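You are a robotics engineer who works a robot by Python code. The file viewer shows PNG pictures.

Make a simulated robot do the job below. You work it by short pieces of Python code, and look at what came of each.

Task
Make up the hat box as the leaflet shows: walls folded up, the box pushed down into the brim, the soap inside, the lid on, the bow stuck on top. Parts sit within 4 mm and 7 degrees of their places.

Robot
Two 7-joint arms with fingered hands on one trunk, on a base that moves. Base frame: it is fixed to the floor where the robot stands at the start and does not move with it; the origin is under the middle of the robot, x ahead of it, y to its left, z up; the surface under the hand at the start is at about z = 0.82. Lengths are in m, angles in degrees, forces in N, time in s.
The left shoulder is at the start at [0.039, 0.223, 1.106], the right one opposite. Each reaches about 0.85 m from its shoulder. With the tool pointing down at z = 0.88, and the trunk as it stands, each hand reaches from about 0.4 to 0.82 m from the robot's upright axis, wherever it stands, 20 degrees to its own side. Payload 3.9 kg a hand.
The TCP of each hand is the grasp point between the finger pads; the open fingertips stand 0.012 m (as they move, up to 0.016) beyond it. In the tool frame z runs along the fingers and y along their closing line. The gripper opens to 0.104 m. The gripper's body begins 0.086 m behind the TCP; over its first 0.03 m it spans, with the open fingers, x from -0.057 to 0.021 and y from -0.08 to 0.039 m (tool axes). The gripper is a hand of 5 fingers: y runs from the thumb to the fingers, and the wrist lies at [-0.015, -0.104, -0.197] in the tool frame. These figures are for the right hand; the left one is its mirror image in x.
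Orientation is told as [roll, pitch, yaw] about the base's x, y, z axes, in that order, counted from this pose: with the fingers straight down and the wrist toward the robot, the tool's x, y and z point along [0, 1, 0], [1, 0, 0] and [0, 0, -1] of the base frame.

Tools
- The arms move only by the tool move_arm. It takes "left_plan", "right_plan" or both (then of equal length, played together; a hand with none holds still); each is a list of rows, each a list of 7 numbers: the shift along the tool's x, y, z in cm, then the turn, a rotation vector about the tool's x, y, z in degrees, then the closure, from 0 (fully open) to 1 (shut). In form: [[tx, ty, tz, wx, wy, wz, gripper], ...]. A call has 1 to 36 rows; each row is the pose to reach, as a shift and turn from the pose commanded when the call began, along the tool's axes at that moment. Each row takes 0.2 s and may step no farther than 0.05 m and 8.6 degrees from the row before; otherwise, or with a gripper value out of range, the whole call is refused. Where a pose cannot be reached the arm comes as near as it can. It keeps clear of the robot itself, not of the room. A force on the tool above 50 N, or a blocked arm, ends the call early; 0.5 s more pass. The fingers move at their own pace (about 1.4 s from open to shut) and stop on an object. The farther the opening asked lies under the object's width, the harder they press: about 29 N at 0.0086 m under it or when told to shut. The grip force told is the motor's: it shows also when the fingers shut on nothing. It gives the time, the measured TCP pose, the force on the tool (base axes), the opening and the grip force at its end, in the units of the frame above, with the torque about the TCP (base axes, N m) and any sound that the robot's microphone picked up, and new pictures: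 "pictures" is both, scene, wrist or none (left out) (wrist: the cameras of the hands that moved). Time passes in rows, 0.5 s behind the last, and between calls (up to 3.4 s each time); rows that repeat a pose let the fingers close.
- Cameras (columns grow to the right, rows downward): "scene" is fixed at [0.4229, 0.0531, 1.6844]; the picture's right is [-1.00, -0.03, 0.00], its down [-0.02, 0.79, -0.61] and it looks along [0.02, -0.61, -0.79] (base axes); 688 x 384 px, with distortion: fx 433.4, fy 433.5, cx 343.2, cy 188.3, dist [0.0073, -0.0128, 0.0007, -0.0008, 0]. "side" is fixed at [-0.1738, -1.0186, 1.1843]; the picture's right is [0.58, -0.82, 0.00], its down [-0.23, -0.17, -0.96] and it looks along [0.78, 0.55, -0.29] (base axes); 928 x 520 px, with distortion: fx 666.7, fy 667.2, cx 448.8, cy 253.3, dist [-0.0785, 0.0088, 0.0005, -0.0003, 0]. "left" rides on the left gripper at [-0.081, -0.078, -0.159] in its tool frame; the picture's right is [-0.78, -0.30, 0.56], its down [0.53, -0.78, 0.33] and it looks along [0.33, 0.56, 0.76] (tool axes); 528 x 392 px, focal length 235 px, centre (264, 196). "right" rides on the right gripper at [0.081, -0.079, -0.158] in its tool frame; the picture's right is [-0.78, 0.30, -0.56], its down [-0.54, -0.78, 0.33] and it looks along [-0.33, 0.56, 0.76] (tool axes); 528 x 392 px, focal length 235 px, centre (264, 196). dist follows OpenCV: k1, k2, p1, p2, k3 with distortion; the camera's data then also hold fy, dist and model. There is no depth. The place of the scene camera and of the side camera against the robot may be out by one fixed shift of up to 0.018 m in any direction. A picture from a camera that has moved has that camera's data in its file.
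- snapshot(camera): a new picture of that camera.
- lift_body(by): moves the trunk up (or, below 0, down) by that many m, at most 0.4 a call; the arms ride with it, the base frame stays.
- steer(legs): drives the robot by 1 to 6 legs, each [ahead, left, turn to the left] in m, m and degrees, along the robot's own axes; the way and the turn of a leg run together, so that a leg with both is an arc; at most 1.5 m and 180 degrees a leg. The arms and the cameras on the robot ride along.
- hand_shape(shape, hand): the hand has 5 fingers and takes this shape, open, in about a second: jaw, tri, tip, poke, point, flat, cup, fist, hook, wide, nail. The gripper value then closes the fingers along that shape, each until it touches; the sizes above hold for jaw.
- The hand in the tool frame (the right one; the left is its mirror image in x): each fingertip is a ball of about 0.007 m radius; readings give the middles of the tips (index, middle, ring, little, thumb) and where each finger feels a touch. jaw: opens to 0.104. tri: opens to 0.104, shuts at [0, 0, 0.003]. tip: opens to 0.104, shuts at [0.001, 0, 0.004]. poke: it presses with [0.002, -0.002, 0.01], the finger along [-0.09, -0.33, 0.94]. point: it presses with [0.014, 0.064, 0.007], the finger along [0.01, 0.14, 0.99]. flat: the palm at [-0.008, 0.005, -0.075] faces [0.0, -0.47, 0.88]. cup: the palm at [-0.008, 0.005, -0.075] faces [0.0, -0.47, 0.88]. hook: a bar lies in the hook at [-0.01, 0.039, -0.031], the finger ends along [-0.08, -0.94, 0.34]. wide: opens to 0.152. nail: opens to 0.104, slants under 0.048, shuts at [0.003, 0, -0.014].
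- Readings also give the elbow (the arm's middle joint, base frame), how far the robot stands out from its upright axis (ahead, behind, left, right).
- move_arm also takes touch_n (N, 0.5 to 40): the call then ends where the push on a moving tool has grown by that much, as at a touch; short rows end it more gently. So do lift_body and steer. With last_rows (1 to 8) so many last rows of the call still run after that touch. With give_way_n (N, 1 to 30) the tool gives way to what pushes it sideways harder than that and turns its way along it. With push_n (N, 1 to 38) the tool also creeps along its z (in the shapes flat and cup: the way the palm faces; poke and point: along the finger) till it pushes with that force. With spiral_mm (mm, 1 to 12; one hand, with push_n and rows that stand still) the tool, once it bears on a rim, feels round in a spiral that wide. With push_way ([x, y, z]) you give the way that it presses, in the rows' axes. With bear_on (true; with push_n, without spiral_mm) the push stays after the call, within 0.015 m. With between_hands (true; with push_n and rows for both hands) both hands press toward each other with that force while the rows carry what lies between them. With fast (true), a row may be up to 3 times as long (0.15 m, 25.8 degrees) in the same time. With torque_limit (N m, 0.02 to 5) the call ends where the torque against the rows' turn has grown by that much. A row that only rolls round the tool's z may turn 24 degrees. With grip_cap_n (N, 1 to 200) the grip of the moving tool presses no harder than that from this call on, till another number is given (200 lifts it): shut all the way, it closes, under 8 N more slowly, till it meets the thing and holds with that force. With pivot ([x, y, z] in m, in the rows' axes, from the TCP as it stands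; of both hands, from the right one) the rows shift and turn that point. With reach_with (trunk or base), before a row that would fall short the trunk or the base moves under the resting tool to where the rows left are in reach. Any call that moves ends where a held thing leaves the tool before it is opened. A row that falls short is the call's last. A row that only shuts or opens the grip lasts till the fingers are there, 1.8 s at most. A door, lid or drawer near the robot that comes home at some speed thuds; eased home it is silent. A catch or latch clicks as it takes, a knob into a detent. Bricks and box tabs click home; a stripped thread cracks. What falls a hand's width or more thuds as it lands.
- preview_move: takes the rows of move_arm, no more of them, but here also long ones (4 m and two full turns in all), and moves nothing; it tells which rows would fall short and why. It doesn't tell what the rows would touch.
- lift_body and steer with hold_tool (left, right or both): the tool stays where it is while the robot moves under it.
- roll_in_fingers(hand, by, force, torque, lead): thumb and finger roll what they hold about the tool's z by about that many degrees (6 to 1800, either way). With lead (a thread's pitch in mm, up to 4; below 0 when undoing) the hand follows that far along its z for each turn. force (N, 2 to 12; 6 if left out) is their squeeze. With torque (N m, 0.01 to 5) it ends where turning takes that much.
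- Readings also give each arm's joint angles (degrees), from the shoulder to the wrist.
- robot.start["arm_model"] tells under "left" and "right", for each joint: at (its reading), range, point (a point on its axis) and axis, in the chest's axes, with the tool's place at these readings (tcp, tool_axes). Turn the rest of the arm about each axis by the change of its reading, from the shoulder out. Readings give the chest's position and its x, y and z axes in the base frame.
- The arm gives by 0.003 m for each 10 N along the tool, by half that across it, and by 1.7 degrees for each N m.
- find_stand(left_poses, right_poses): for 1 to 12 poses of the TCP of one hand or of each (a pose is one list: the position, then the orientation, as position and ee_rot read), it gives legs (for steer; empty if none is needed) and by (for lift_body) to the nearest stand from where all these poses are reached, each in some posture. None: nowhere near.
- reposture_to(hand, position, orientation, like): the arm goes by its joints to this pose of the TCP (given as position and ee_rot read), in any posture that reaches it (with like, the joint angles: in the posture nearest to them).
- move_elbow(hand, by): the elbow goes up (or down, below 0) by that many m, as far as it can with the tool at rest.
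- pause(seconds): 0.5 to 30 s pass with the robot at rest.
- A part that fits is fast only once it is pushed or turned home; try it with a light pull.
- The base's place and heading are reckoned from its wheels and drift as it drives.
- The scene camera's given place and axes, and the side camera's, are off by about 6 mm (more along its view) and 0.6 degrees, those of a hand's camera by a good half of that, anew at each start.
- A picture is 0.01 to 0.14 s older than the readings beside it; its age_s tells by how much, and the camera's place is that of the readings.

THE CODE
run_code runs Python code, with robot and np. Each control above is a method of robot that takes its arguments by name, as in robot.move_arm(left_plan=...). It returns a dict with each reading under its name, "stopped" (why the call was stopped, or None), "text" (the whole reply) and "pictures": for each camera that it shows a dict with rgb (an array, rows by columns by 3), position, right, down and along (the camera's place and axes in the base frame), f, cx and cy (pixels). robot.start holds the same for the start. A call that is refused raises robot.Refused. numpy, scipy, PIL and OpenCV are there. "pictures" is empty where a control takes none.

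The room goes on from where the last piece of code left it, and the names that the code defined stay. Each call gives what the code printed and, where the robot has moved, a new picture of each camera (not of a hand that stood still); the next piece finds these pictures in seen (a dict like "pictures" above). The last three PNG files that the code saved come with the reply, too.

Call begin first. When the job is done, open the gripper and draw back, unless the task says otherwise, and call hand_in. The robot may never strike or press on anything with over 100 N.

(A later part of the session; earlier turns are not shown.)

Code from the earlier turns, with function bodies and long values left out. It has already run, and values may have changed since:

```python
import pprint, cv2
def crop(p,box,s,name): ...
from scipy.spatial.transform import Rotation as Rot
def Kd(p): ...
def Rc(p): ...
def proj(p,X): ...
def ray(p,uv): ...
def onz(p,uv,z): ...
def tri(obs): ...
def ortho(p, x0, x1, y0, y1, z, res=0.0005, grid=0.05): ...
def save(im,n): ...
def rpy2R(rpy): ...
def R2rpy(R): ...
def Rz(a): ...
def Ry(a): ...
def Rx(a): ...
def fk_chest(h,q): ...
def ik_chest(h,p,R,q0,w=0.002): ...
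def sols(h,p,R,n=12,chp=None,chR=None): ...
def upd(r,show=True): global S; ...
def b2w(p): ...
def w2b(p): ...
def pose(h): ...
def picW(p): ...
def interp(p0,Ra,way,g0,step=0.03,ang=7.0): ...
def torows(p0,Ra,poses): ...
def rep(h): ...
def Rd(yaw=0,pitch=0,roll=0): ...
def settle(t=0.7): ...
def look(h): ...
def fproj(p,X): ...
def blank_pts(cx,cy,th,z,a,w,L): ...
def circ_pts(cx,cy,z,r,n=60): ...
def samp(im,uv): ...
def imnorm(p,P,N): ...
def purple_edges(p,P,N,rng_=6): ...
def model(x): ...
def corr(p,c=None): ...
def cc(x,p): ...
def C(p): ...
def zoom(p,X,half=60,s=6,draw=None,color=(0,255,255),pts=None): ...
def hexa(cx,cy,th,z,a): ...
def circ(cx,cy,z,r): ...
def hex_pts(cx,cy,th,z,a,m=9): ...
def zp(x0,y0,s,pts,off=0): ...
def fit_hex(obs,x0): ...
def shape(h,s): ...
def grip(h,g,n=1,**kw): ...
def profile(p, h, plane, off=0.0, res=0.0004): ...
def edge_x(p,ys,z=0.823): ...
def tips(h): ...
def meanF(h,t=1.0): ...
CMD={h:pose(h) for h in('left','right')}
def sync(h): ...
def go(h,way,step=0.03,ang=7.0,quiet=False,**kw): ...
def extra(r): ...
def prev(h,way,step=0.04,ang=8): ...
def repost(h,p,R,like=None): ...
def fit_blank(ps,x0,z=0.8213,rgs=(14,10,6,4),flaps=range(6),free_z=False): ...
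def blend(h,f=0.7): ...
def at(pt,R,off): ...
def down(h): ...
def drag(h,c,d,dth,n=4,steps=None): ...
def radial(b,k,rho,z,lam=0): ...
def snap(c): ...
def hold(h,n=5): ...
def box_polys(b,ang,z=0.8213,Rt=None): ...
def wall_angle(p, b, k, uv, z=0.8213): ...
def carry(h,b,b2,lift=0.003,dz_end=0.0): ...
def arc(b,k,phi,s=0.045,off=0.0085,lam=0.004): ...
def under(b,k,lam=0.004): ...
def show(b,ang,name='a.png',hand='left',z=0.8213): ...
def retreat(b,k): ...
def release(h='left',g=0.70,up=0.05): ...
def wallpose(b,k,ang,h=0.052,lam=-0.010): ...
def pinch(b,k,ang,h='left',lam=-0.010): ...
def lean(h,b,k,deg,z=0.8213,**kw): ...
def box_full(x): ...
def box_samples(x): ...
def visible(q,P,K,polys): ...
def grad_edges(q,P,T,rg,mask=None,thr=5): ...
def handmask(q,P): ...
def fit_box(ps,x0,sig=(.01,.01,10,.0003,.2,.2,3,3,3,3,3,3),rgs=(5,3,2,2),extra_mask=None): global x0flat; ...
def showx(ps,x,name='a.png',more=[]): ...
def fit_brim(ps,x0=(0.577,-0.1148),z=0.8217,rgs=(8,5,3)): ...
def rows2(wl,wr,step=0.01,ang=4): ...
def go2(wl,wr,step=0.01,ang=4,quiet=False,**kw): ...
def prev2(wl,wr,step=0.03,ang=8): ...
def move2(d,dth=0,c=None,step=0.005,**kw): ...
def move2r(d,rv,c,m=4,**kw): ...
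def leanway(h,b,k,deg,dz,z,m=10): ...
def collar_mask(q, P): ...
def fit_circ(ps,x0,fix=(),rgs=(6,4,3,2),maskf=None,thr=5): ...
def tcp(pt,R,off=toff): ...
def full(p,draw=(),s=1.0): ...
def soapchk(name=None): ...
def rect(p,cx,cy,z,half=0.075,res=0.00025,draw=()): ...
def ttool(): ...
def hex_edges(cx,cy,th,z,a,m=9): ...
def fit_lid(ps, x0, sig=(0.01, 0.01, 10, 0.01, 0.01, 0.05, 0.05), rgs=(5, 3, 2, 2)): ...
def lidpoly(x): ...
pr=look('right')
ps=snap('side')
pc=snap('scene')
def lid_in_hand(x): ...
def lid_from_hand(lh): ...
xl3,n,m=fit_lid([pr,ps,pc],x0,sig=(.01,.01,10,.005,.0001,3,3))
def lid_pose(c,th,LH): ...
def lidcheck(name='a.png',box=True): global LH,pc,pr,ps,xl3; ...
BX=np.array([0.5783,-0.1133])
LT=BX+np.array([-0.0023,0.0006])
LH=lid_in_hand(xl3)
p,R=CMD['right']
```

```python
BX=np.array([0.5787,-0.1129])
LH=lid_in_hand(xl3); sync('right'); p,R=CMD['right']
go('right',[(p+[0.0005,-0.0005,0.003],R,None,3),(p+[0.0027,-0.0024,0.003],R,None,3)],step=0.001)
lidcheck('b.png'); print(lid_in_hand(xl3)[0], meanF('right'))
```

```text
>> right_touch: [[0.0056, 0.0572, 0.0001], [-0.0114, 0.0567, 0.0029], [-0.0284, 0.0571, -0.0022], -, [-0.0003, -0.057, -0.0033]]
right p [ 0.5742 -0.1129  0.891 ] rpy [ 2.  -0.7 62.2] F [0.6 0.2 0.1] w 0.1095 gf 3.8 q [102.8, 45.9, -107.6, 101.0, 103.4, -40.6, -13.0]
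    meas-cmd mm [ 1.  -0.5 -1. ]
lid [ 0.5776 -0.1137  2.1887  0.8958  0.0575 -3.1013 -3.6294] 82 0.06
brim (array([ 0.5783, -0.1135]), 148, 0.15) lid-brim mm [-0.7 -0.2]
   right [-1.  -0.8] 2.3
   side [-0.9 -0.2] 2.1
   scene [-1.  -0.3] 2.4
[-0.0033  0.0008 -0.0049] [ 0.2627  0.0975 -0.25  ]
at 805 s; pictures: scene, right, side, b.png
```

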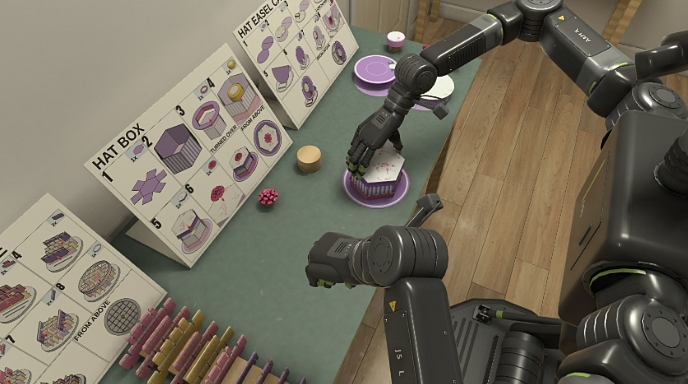

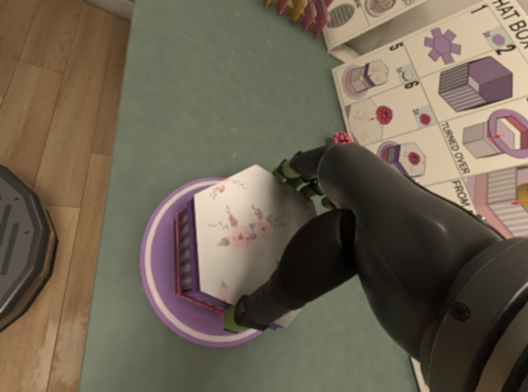

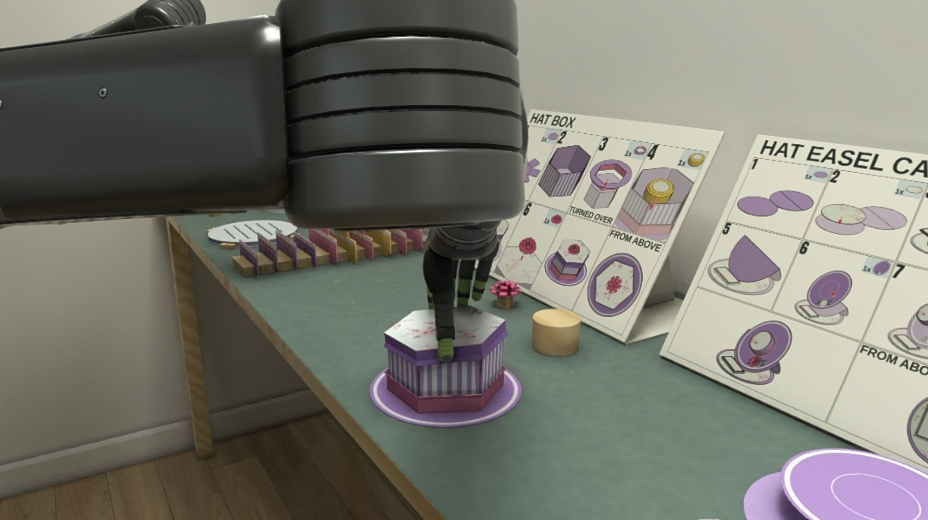

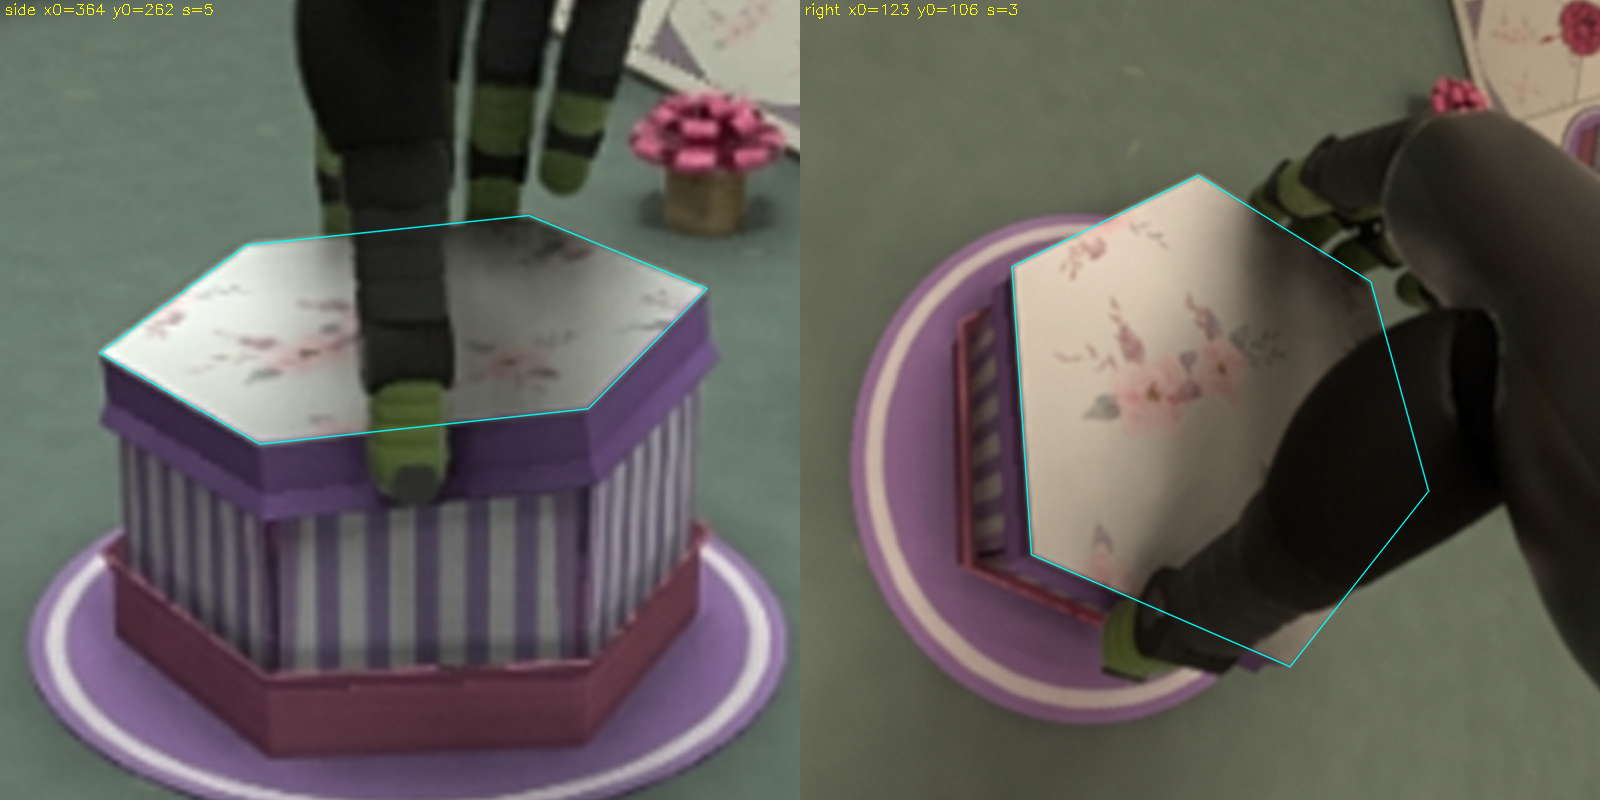

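```python
BX=np.array([0.5785,-0.1132])
LH=lid_in_hand(xl3); sync('right')
go('right',[(*lid_pose([*(xl3[:2]+[0.0004,-0.0004]),0.8925],2.5,LH),None,8)],step=0.001)
lidcheck(); print(lid_in_hand(xl3)[0], meanF('right'))
```

```text
>> right_touch: [[0.0048, 0.0571, -0.0003], [-0.0115, 0.0574, 0.003], [-0.0273, 0.0574, -0.002], -, [0.0001, -0.0565, -0.0031]]
right p [ 0.5751 -0.1136  0.8883] rpy [ 6.6 -1.8 61.9] F [-0.2 -0.7 -0.5] w 0.1095 gf 4.3 q [99.5, 46.3, -104.6, 97.5, 110.4, -42.4, -18.9]
    meas-cmd mm [ 0.7 -0.6  0.3]
lid [ 0.5783 -0.1154  2.2485  0.8921  0.0571  0.0313 -0.0812] 88 0.23
brim (array([ 0.5786, -0.1137]), 145, 0.21) lid-brim mm [-0.2 -1.6]
   right [-0.4 -1.3] 2.3
   side [-0.3 -1.8] 1.9
   scene [-0.2 -1.1] 2.1
[-0.0036 -0.0002 -0.0043] [-0.1011 -0.0958 -0.23  ]
at 809 s; pictures: scene, right, side, a.png
```

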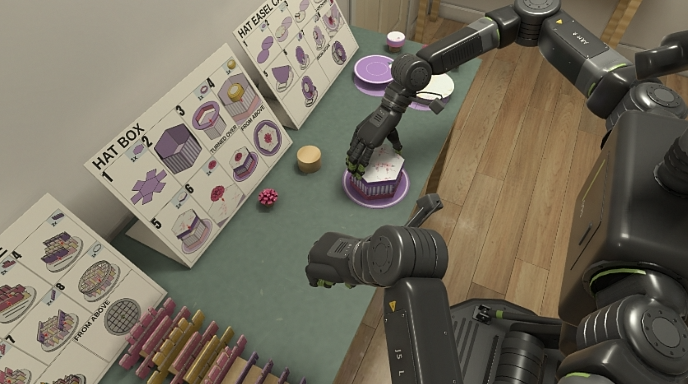

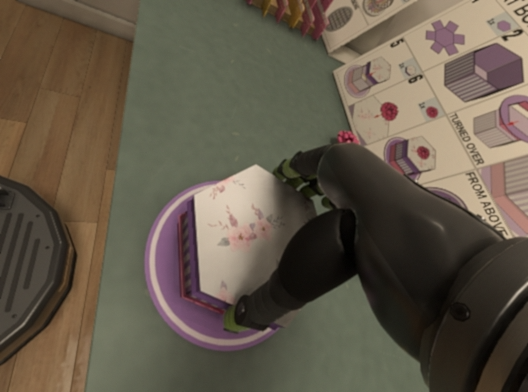

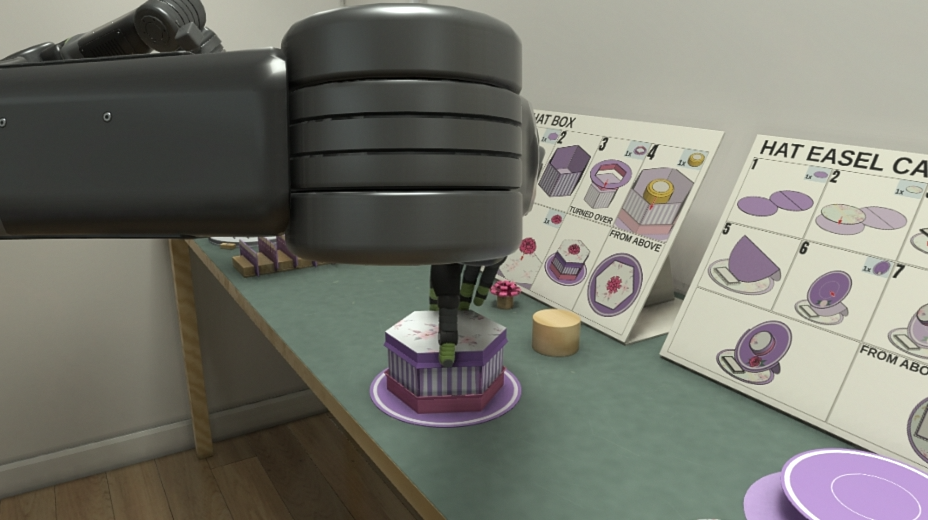

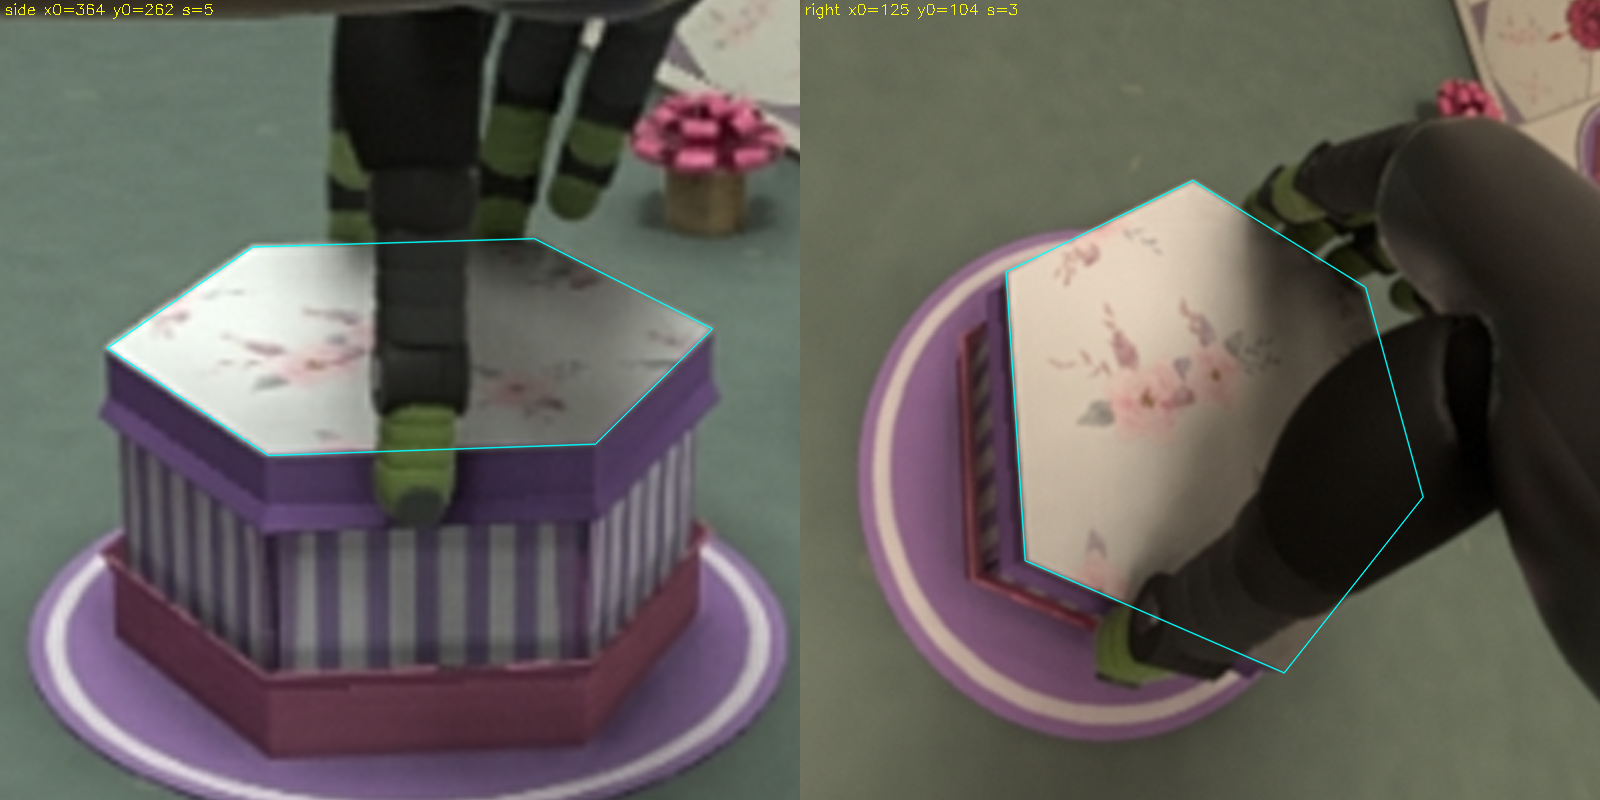

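```python
p,R=CMD['right']
go('right',[(p+[-0.0002,0.0011,-0.005],R)],step=0.001,touch_n=3); print(meanF('right'))
lidcheck('b.png')
p,R=CMD['right']
if abs(xl3[5])<3 and abs(xl3[6])<3:
    d=np.clip(BX-xl3[:2],-0.001,0.001)
    go('right',[(p+[d[0],d[1],0.8815-xl3[3]],R)],step=0.001,touch_n=3); print(meanF('right'))
    LH=lid_in_hand(xl3) if False else LH
    lidcheck()
```

```text
>> right_touch: [[0.0045, 0.0574, 0.0002], [-0.011, 0.057, 0.0029], [-0.0279, 0.057, -0.0022], -, [-0.0001, -0.0574, -0.0034]]
right p [ 0.5725 -0.1112  0.8831] rpy [ 6.7 -1.7 62.1] F [-0.3 -0.2  0.1] w 0.1095 gf 4.2 q [99.0, 46.1, -104.8, 97.6, 109.8, -41.9, -18.5]
    meas-cmd mm [-1.7  0.7  0.1]
[-0.3454 -0.0018  0.08  ]
lid [ 0.578  -0.1131  2.357   0.8869  0.0572  0.1729 -0.1998] 84 0.24
brim (array([ 0.5788, -0.1134]), 140, 0.3) lid-brim mm [-0.9  0.3]
   right [-1.1  0.2] 2.4
   side [-0.7  0.4] 2.2
   scene [-1.2 -0. ] 2.3
  >> right_touch: [[0.0056, 0.0568, 0.0003], [-0.0112, 0.0576, 0.0033], [-0.0279, 0.0566, -0.0029], -, [0.0001, -0.0571, -0.0036]]
right p [ 0.574  -0.1109  0.879 ] rpy [ 6.5 -1.8 62. ] F [-0.2 -1.2  0.4] w 0.1095 gf 3.8 q [98.4, 45.9, -104.9, 97.4, 109.4, -41.4, -18.7]
    meas-cmd mm [-0.7  1.1  1.5]
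[ 0.1975 -0.2431  1.95  ]
lid [ 0.5781 -0.1131  2.4309  0.8827  0.0569  0.2637 -0.0982] 89 0.25
brim (array([ 0.5789, -0.1132]), 146, 0.36) lid-brim mm [-0.7  0.1]
   right [-1.6  0.2] 2.4
   side [-0.8  0.5] 2.0
   scene [-1.3  0.8] 2.1
at 815 s; pictures: scene, right, side, b.png, a.png
```

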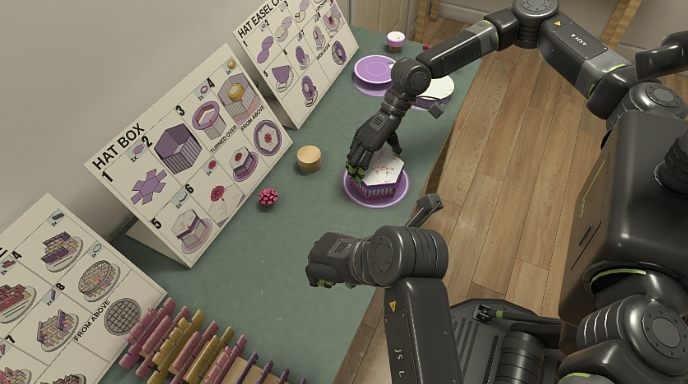

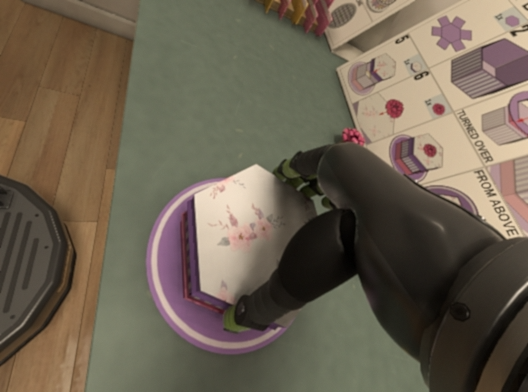

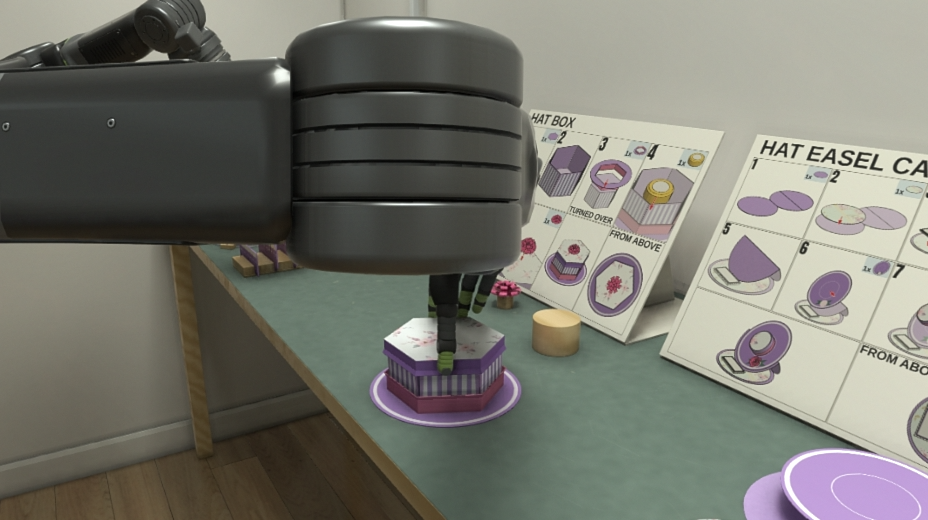

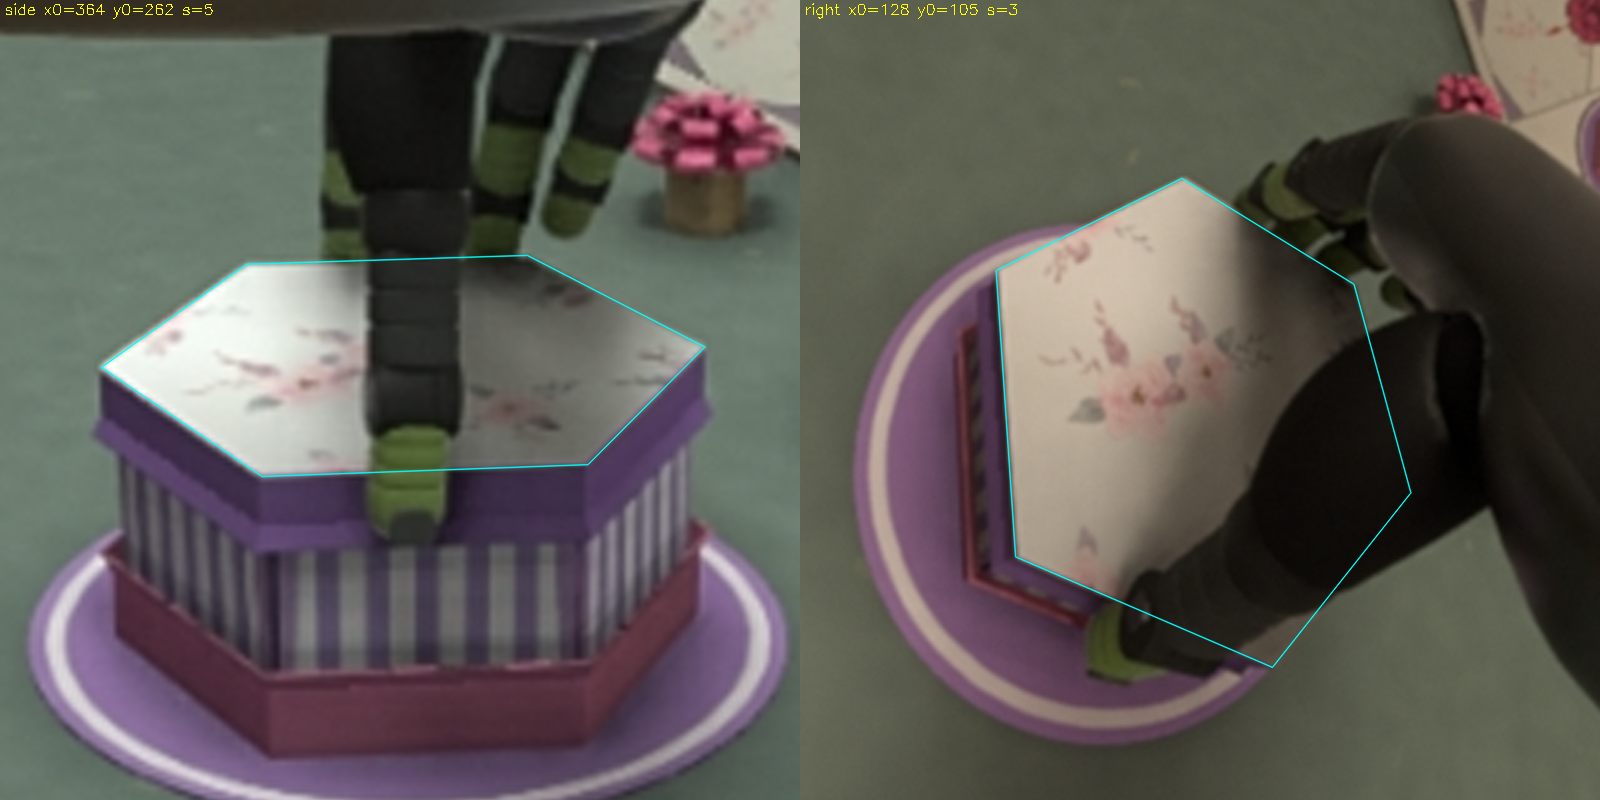

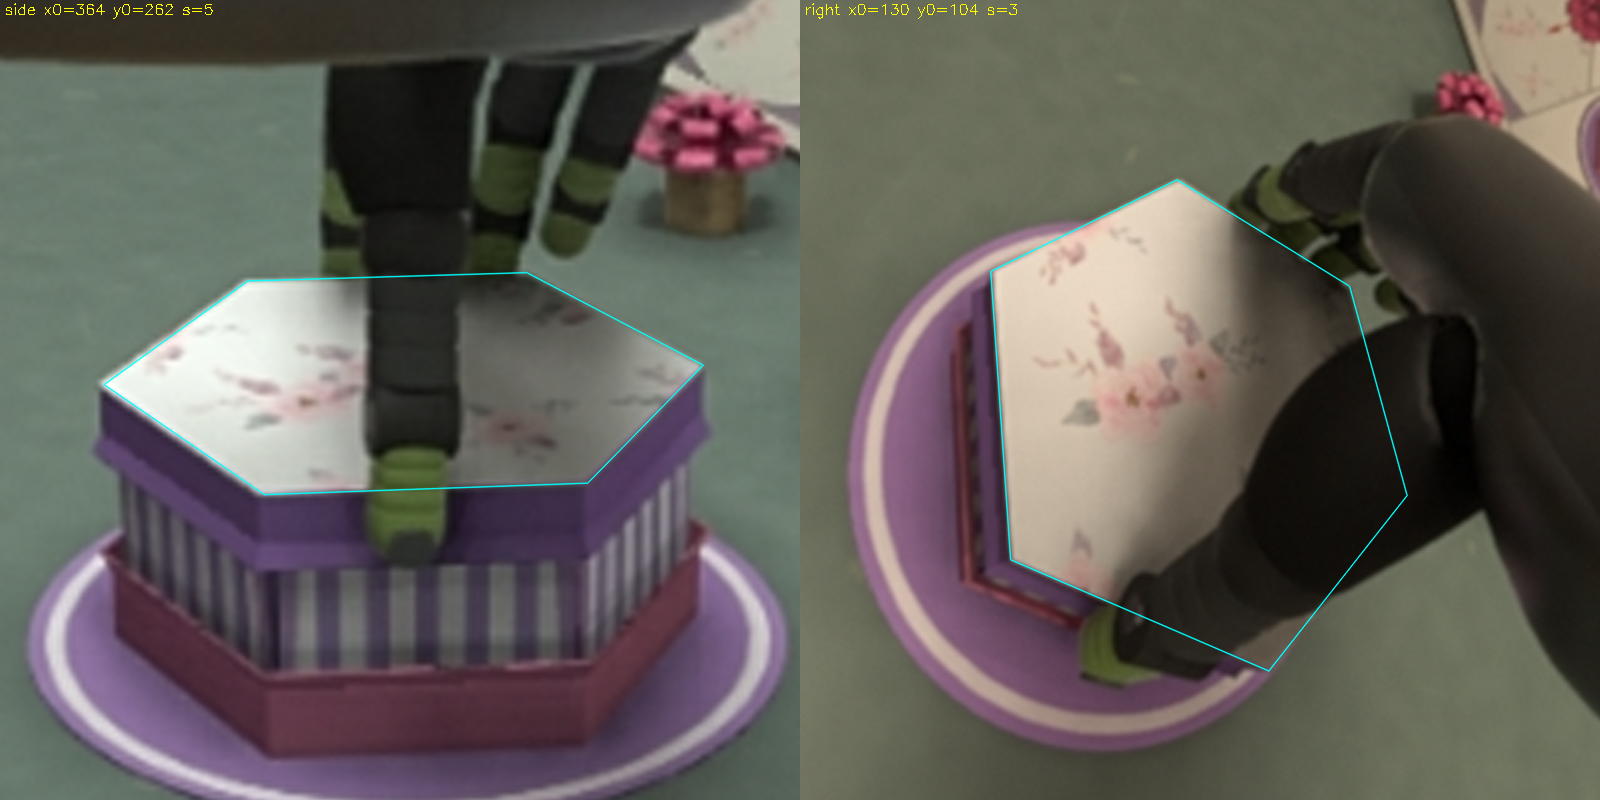

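```python
grip('right',0.10,n=4); rep('right'); print(np.round(ttool(),4).tolist())
blend('right'); p,R=CMD['right']
go('right',[(p+[0,0,0.025],R)],step=0.004)
go('right',[(p+[0,0,0.07],Rd(50,0,0))],step=0.01)
def boxcheck(extra_ps=[],name='a.png'):
    global pr,ps,pc,XL
    pr=look('right'); ps=snap('side'); pc=snap('scene'); P=[pr,ps,pc]+extra_ps
    XL,n,m=fit_lid(P,[*BX,2.4,0.8827,0.0575,0,0],sig=(.01,.01,10,.005,.0001,3,3)); print('lid',np.round(XL,4),n,m)
    b=fit_brim(P,x0=tuple(BX)); print('brim',b,'lid-brim mm',np.round((XL[:2]-b[0])*1000,1))
    for p in P:
        a=fit_lid([p],XL,sig=(.01,.01,10,.0001,.0001,.05,.05),rgs=(3,2))[0]; bb=fit_brim([p],x0=tuple(b[0]),rgs=(3,2))[0]; print('  ',p['cam'],np.round((a[:2]-bb)*1000,1),round(a[2],1))
    cc=np.array([*BX,0.865]); d=lidpoly(XL)[:1]
    save(np.hstack([zoom(ps,cc,80,5,d),zoom(pr,cc,133.34,3,d)[:800,:800]]),name)
boxcheck()
```

```text
>> left_mean force: [0.02, 0.04, -0.1] | right_mean force: [0.12, 0.11, 0.3]
right p [ 0.5735 -0.111   0.877 ] rpy [ 6.6 -1.7 62. ] F [ 0.3 -0.5  0. ] w 0.1396 gf 0.1 q [98.3, 45.9, -104.9, 97.4, 109.4, -41.4, -18.7]
[[0.0054, 0.0748, -0.0087], [-0.0112, 0.0754, -0.0073], [-0.0285, 0.0759, -0.0092], [-0.0445, 0.0724, -0.0309], [0.0002, -0.076, -0.0094]]
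right p [ 0.5726 -0.1111  0.9022] rpy [ 6.6 -1.7 62. ] F [-0.1  0.2  0. ] w 0.1396 gf 0.0 q [101.8, 46.3, -104.9, 98.2, 111.2, -43.4, -17.8]
    meas-cmd mm [-1.3  0.3  0. ]
right p [ 0.574  -0.1119  0.9491] rpy [-0.2 -0.1 49.9] F [0.  0.8 0. ] w 0.1396 gf 0.0 q [116.0, 45.4, -113.2, 107.4, 94.4, -41.7, 11.8]
    meas-cmd mm [ 0.1 -0.5  1.9]
lid [ 0.5779 -0.1123  2.2311  0.8824  0.0575 -0.0232  0.1072] 156 0.23
brim (array([ 0.5787, -0.1125]), 152, 0.24) lid-brim mm [-0.9  0.2]
   right [-1.2  0.1] 2.3
   side [-0.4  0.9] 2.0
   scene [-0.7 -0.4] 1.7
at 822 s; pictures: scene, right, side, a.png
```

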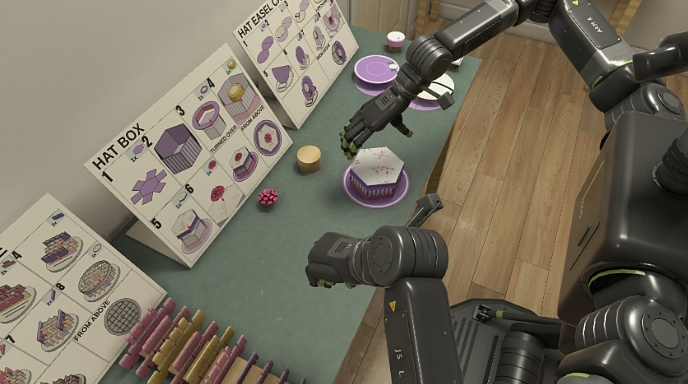

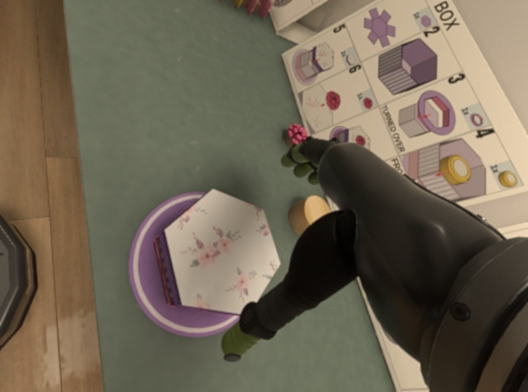

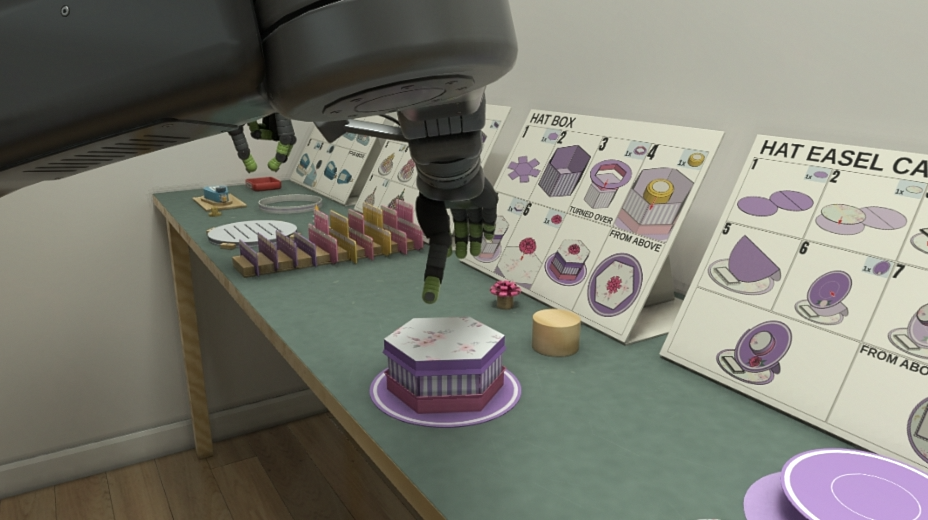

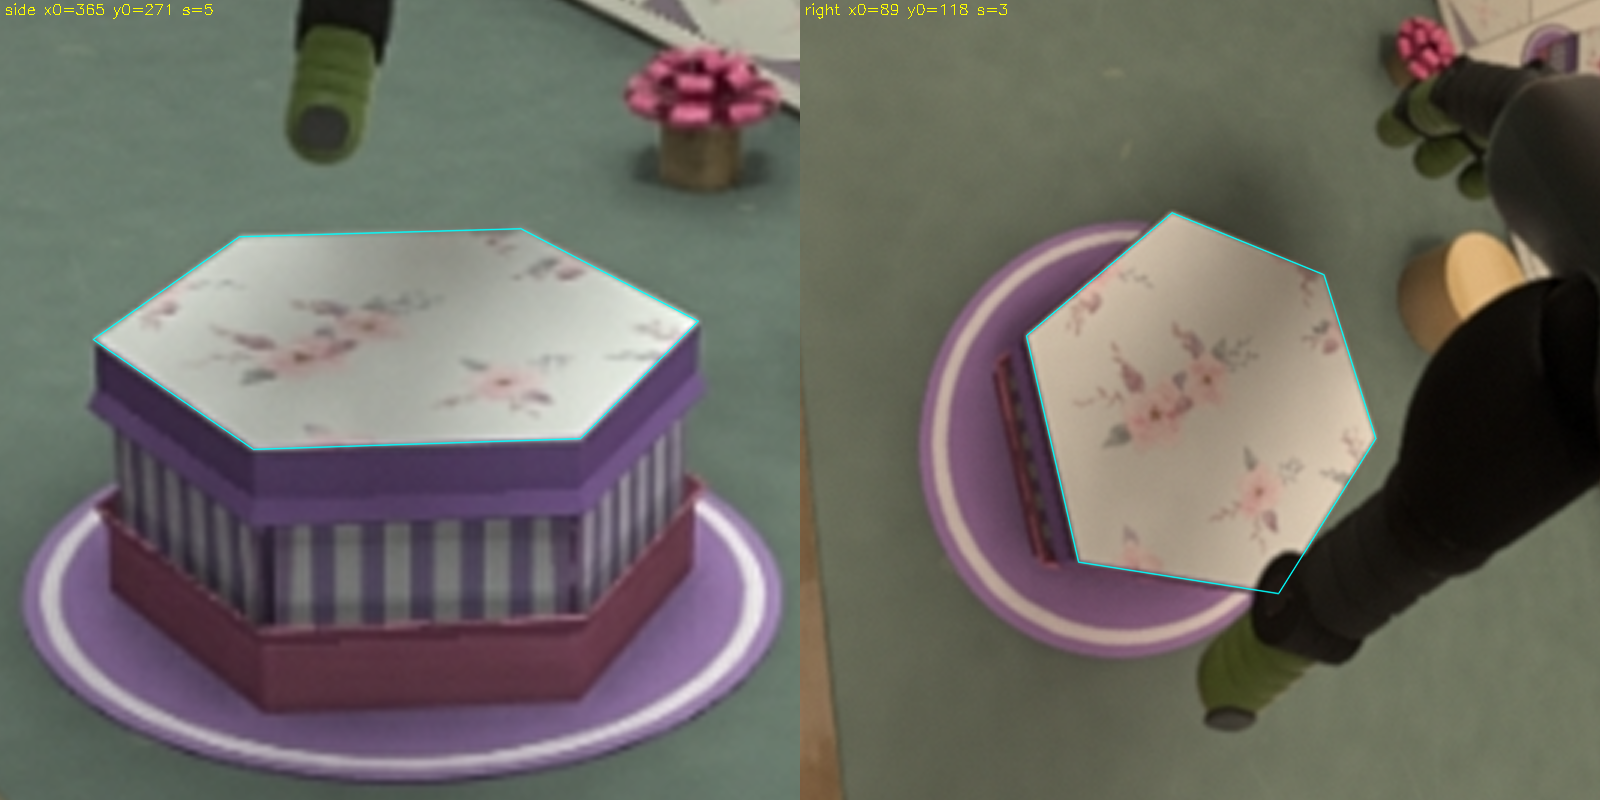

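```python
BX=np.array([0.5786,-0.1128])
RP=Rd(40,0,0)
go('right',[((*BX,0.955),RP)],step=0.01)
shape('right','tri'); grip('right',0.7,n=2,grip_cap_n=10); print(np.round(ttool(),4).tolist())
go('right',[((*(BX-RP[:2,:]@np.array([-0.002,0,0])),0.915),RP)],step=0.008); blend('right')
go('right',[((*(BX-RP[:2,:]@np.array([-0.002,0,0])),0.899),RP)],step=0.003); blend('right'); print(tips('right'))
p,R=CMD['right']
r=go('right',[(p,R,None,15)],push_n=6); print(tips('right'))
ps=snap('side'); 
sync('right'); p,R=CMD['right']
go('right',[(p+[0,0,0.012],R)],step=0.003); go('right',[(p+[0,0,0.06],R)],step=0.01)
save(zoom(ps,np.array([*BX,0.87]),80,5),'b.png')
boxcheck()
```

```text
right p [ 0.5784 -0.1128  0.9561] rpy [ 0.  0. 40.] F [ 0.8 -0.  -0.2] w 0.1396 gf 0.0 q [118.6, 44.4, -114.6, 109.2, 86.4, -43.6, 28.7]
    meas-cmd mm [-0.2  0.   1.1]
  >> left_mean force: [-0.07, -0.24, 0.07] | right_mean force: [0.01, 0.06, 0.0]
[[0.0087, 0.0222, 0.0046], [-0.0093, 0.0228, 0.0037], [-0.0248, -0.0071, -0.055], [-0.0358, -0.0082, -0.0615], [0.001, -0.0234, 0.0031]]
right p [ 0.5782 -0.1112  0.9147] rpy [ 0.  0. 40.] F [0.4 0.5 0.3] w 0.0324 gf 0.1 q [113.9, 44.0, -116.1, 109.7, 79.1, -40.4, 32.7]
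    meas-cmd mm [ 0.8  0.1 -0.3]
right p [ 0.5771 -0.1114  0.9007] rpy [ 0.  -0.1 40. ] F [-0.7  0.   0.5] w 0.0324 gf 0.0 q [112.0, 44.0, -116.5, 109.8, 76.2, -39.3, 34.3]
    meas-cmd mm [-0.3 -0.1  1.7]
[[ 0.5884 -0.0905  0.896 ]
 [ 0.6004 -0.1039  0.8969]
 [ 0.5875 -0.135   0.9556]
 [ 0.5937 -0.1441  0.9621]
 [ 0.5584 -0.1257  0.8975]]
  >> left_mean force: [-0.06, -0.04, -0.05] | right_mean force: [-0.2, -0.33, 4.93] | right_touch: [-, -, -, -, [0.0033, -0.0265, 0.0123]]
right p [ 0.5764 -0.1109  0.8929] rpy [ 0.  0. 40.] F [ 0.  -1.2  7. ] w 0.0321 gf 0.1 q [111.0, 43.6, -116.6, 109.5, 75.1, -39.0, 34.8]
    meas-cmd mm [-0.6  0.5  0. ]
[[ 0.5886 -0.0892  0.8884]
 [ 0.599  -0.102   0.8891]
 [ 0.5869 -0.1345  0.9479]
 [ 0.5932 -0.1436  0.9544]
 [ 0.5579 -0.1252  0.8898]]
right p [ 0.5757 -0.1118  0.9025] rpy [ 0.  0. 40.] F [-0.5 -0.1 -1. ] w 0.0321 gf 0.0 q [111.9, 44.2, -116.0, 109.9, 76.5, -39.8, 33.9]
    meas-cmd mm [-0.7 -0.9 -2.4]
right p [ 0.5762 -0.1099  0.9504] rpy [-0.1 -0.1 40. ] F [ 0.8 -0.  -1.1] w 0.032 gf 0.1 q [115.4, 44.7, -113.0, 109.6, 83.6, -44.0, 29.8]
    meas-cmd mm [-0.2  1.  -2.5]
lid [ 0.577  -0.1131  2.1481  0.8829  0.0575 -0.06    0.0494] 148 0.02
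brim (array([ 0.5779, -0.1137]), 154, 0.14) lid-brim mm [-1.   0.6]
   right [-1.  1.] 2.2
   side [-1.3  0.2] 2.0
   scene [-1.5  0.2] 1.8
at 836 s; pictures: scene, right, side, b.png, a.png
```

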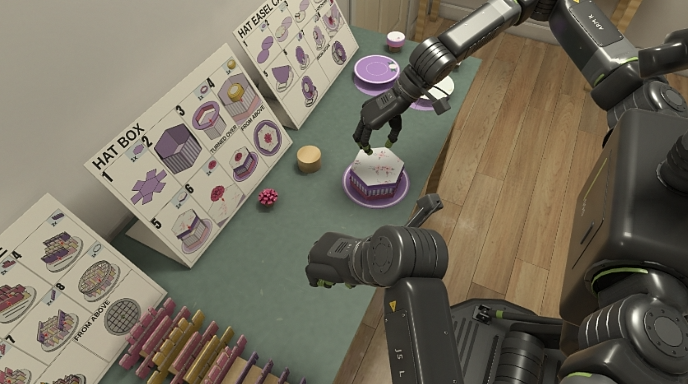

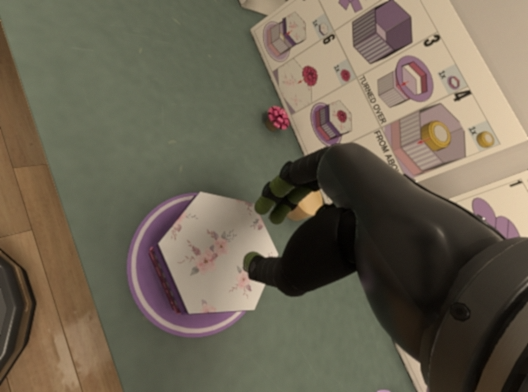

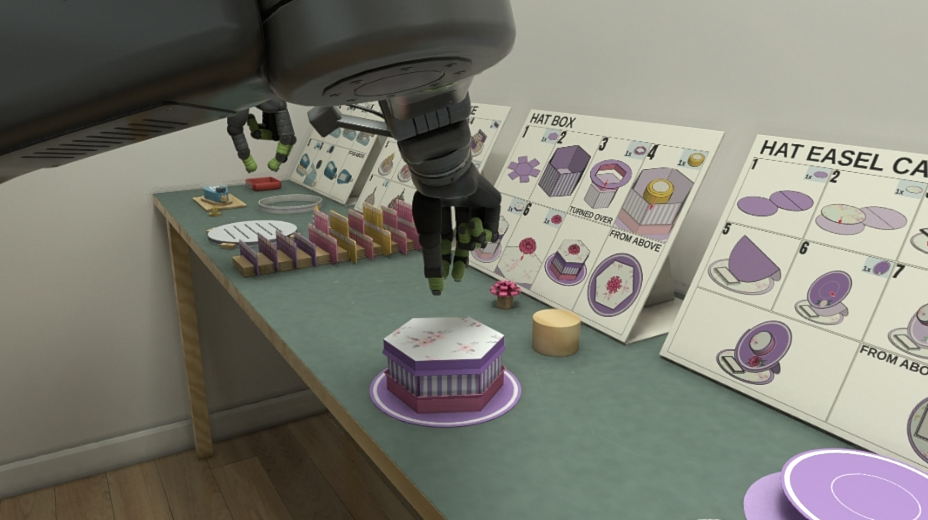

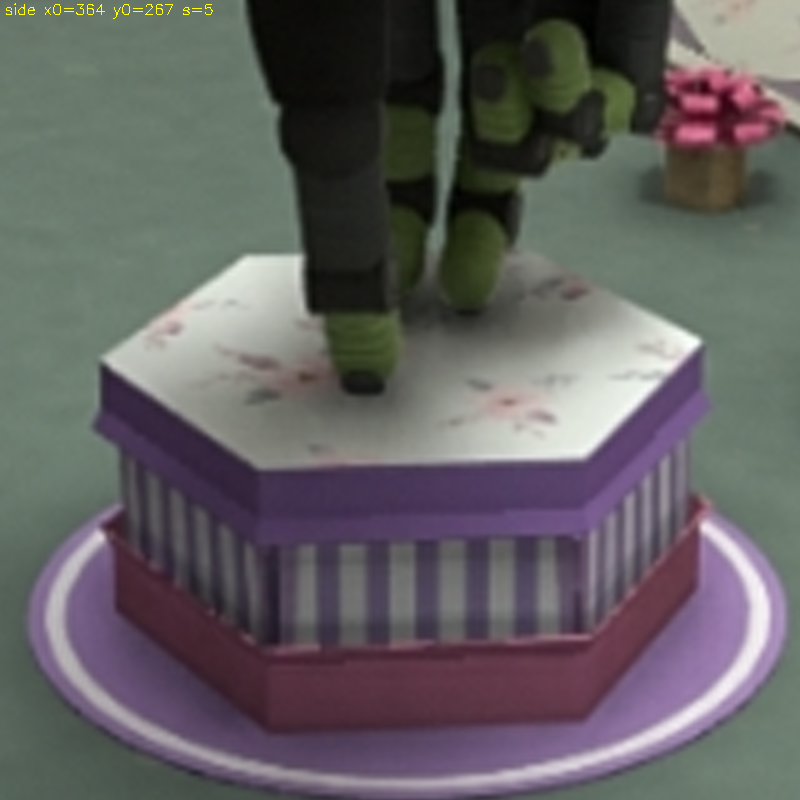

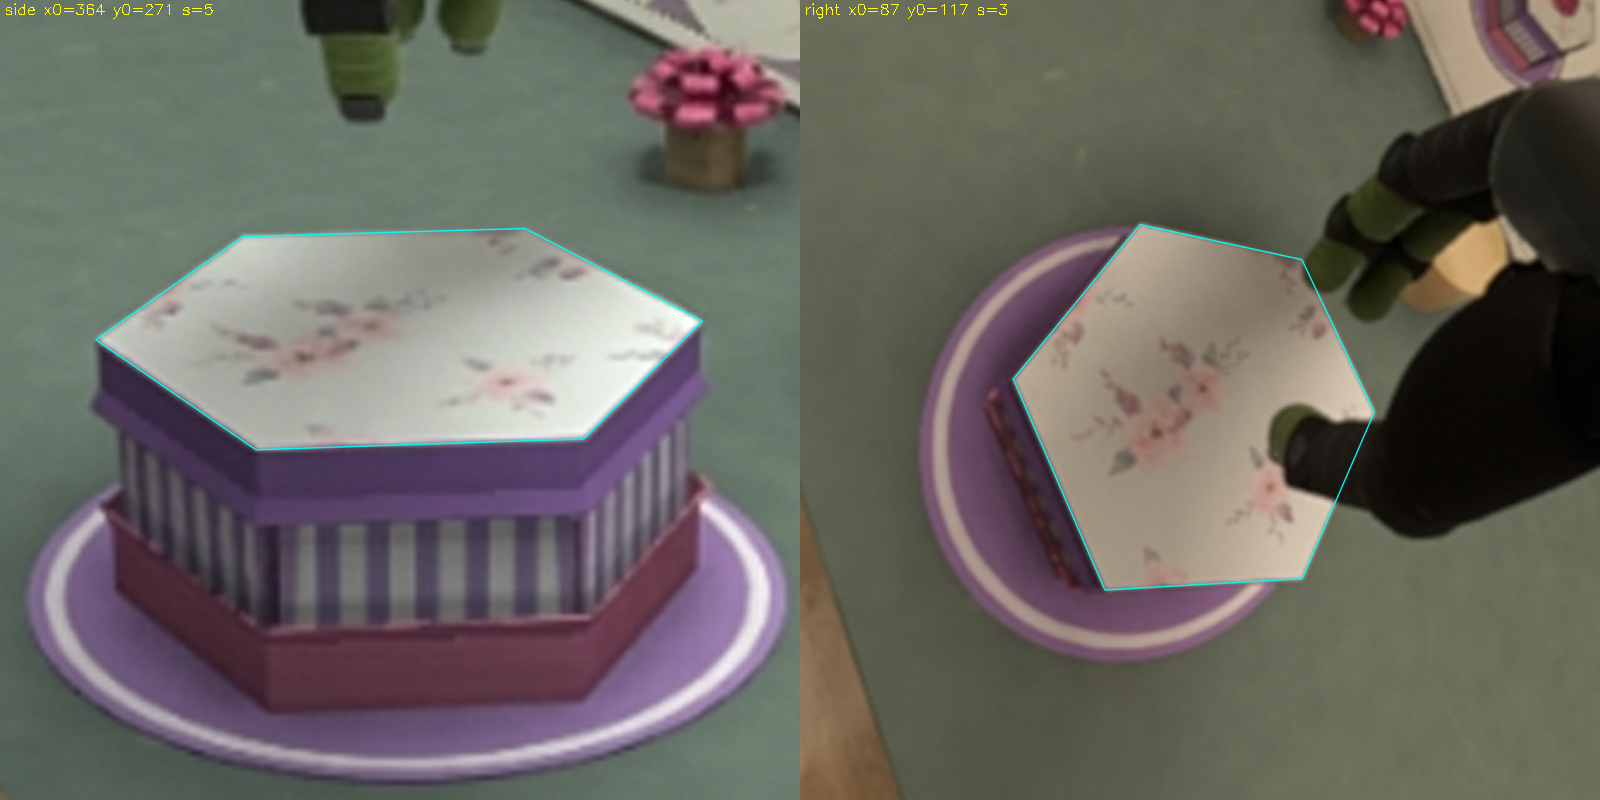

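```python
A0=np.array([0.8377,-0.1372,0.821]); eu=np.array([0.8552,0.2786,0.821])-A0; eu/=np.linalg.norm(eu)
ev=np.array([0.96,-0.155,1.085])-A0; ev-=eu*(ev@eu); ev/=np.linalg.norm(ev); en=np.cross(eu,ev)
def rectleaf(p,u0,v0,half=0.06,res=0.0002):
    q=C(p); n=int(2*half/res); a=(np.arange(n)-n/2+.5)*res
    U,V=np.meshgrid(u0-a,v0-a); P=A0+U.ravel()[:,None]*eu+V.ravel()[:,None]*ev
    uv=fproj(q,P).reshape(n,n,2).astype(np.float32)
    return cv2.remap(np.ascontiguousarray(p['rgb']),uv[...,0],uv[...,1],cv2.INTER_CUBIC)
shape('right','tip'); grip('right',0.3,n=2)
BV=[]
R2=Rd(10,0,0)
prev('right',[((0.70,-0.10,0.96),R2),((0.77,-0.15,0.92),R2),((0.78,-0.04,0.93),Rd(25,0,0))])
for P_,R_ in [((0.70,-0.10,0.96),R2),((0.775,-0.15,0.92),R2),((0.78,-0.03,0.93),Rd(25,0,0))]:
    go('right',[(P_,R_)],step=0.012); BV.append(look('right'))
save(np.hstack([rectleaf(p,0.055,0.06) for p in BV[:2]]),'a.png')
save(np.hstack([zoom(p,np.array([0.785,0.06,0.85]),50,6) for p in BV[1:]]),'b.png')
```

```text
>> left_mean force: [-0.01, 0.1, 0.13] | right_mean force: [-0.03, -0.15, -0.04]
every row is in reach
right fingertips at the last pose, as now bent (base frame): [[0.627, -0.628, 0.924], [0.581, -0.639, 0.975], [0.578, -0.655, 0.983], [0.578, -0.667, 0.989], [0.54, -0.632, 0.925]]
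right p [ 0.7011 -0.1011  0.9581] rpy [ 0.1  0.2 10.2] F [-0.1 -0.7  0. ] w 0.0747 gf 0.0 q [113.8, 26.7, -114.1, 83.2, 79.5, -51.8, 54.0]
    meas-cmd mm [ 1.1 -1.1 -1.9]
right p [ 0.7764 -0.1515  0.9163] rpy [ 0.1  0.2 10.2] F [-0.3  0.5  0.1] w 0.0747 gf 0.1 q [104.1, 23.3, -112.0, 60.2, 87.6, -45.9, 32.9]
    meas-cmd mm [ 1.4 -1.5 -3.7]
right p [ 0.7805 -0.0318  0.928 ] rpy [ 0.   0.1 25. ] F [ 0.9 -0.5  0.3] w 0.0747 gf 0.0 q [100.1, 8.8, -104.1, 46.2, 94.4, -48.2, 14.9]
    meas-cmd mm [ 0.5 -1.8 -2. ]
at 849 s; pictures: scene, right, side, a.png, b.png
```

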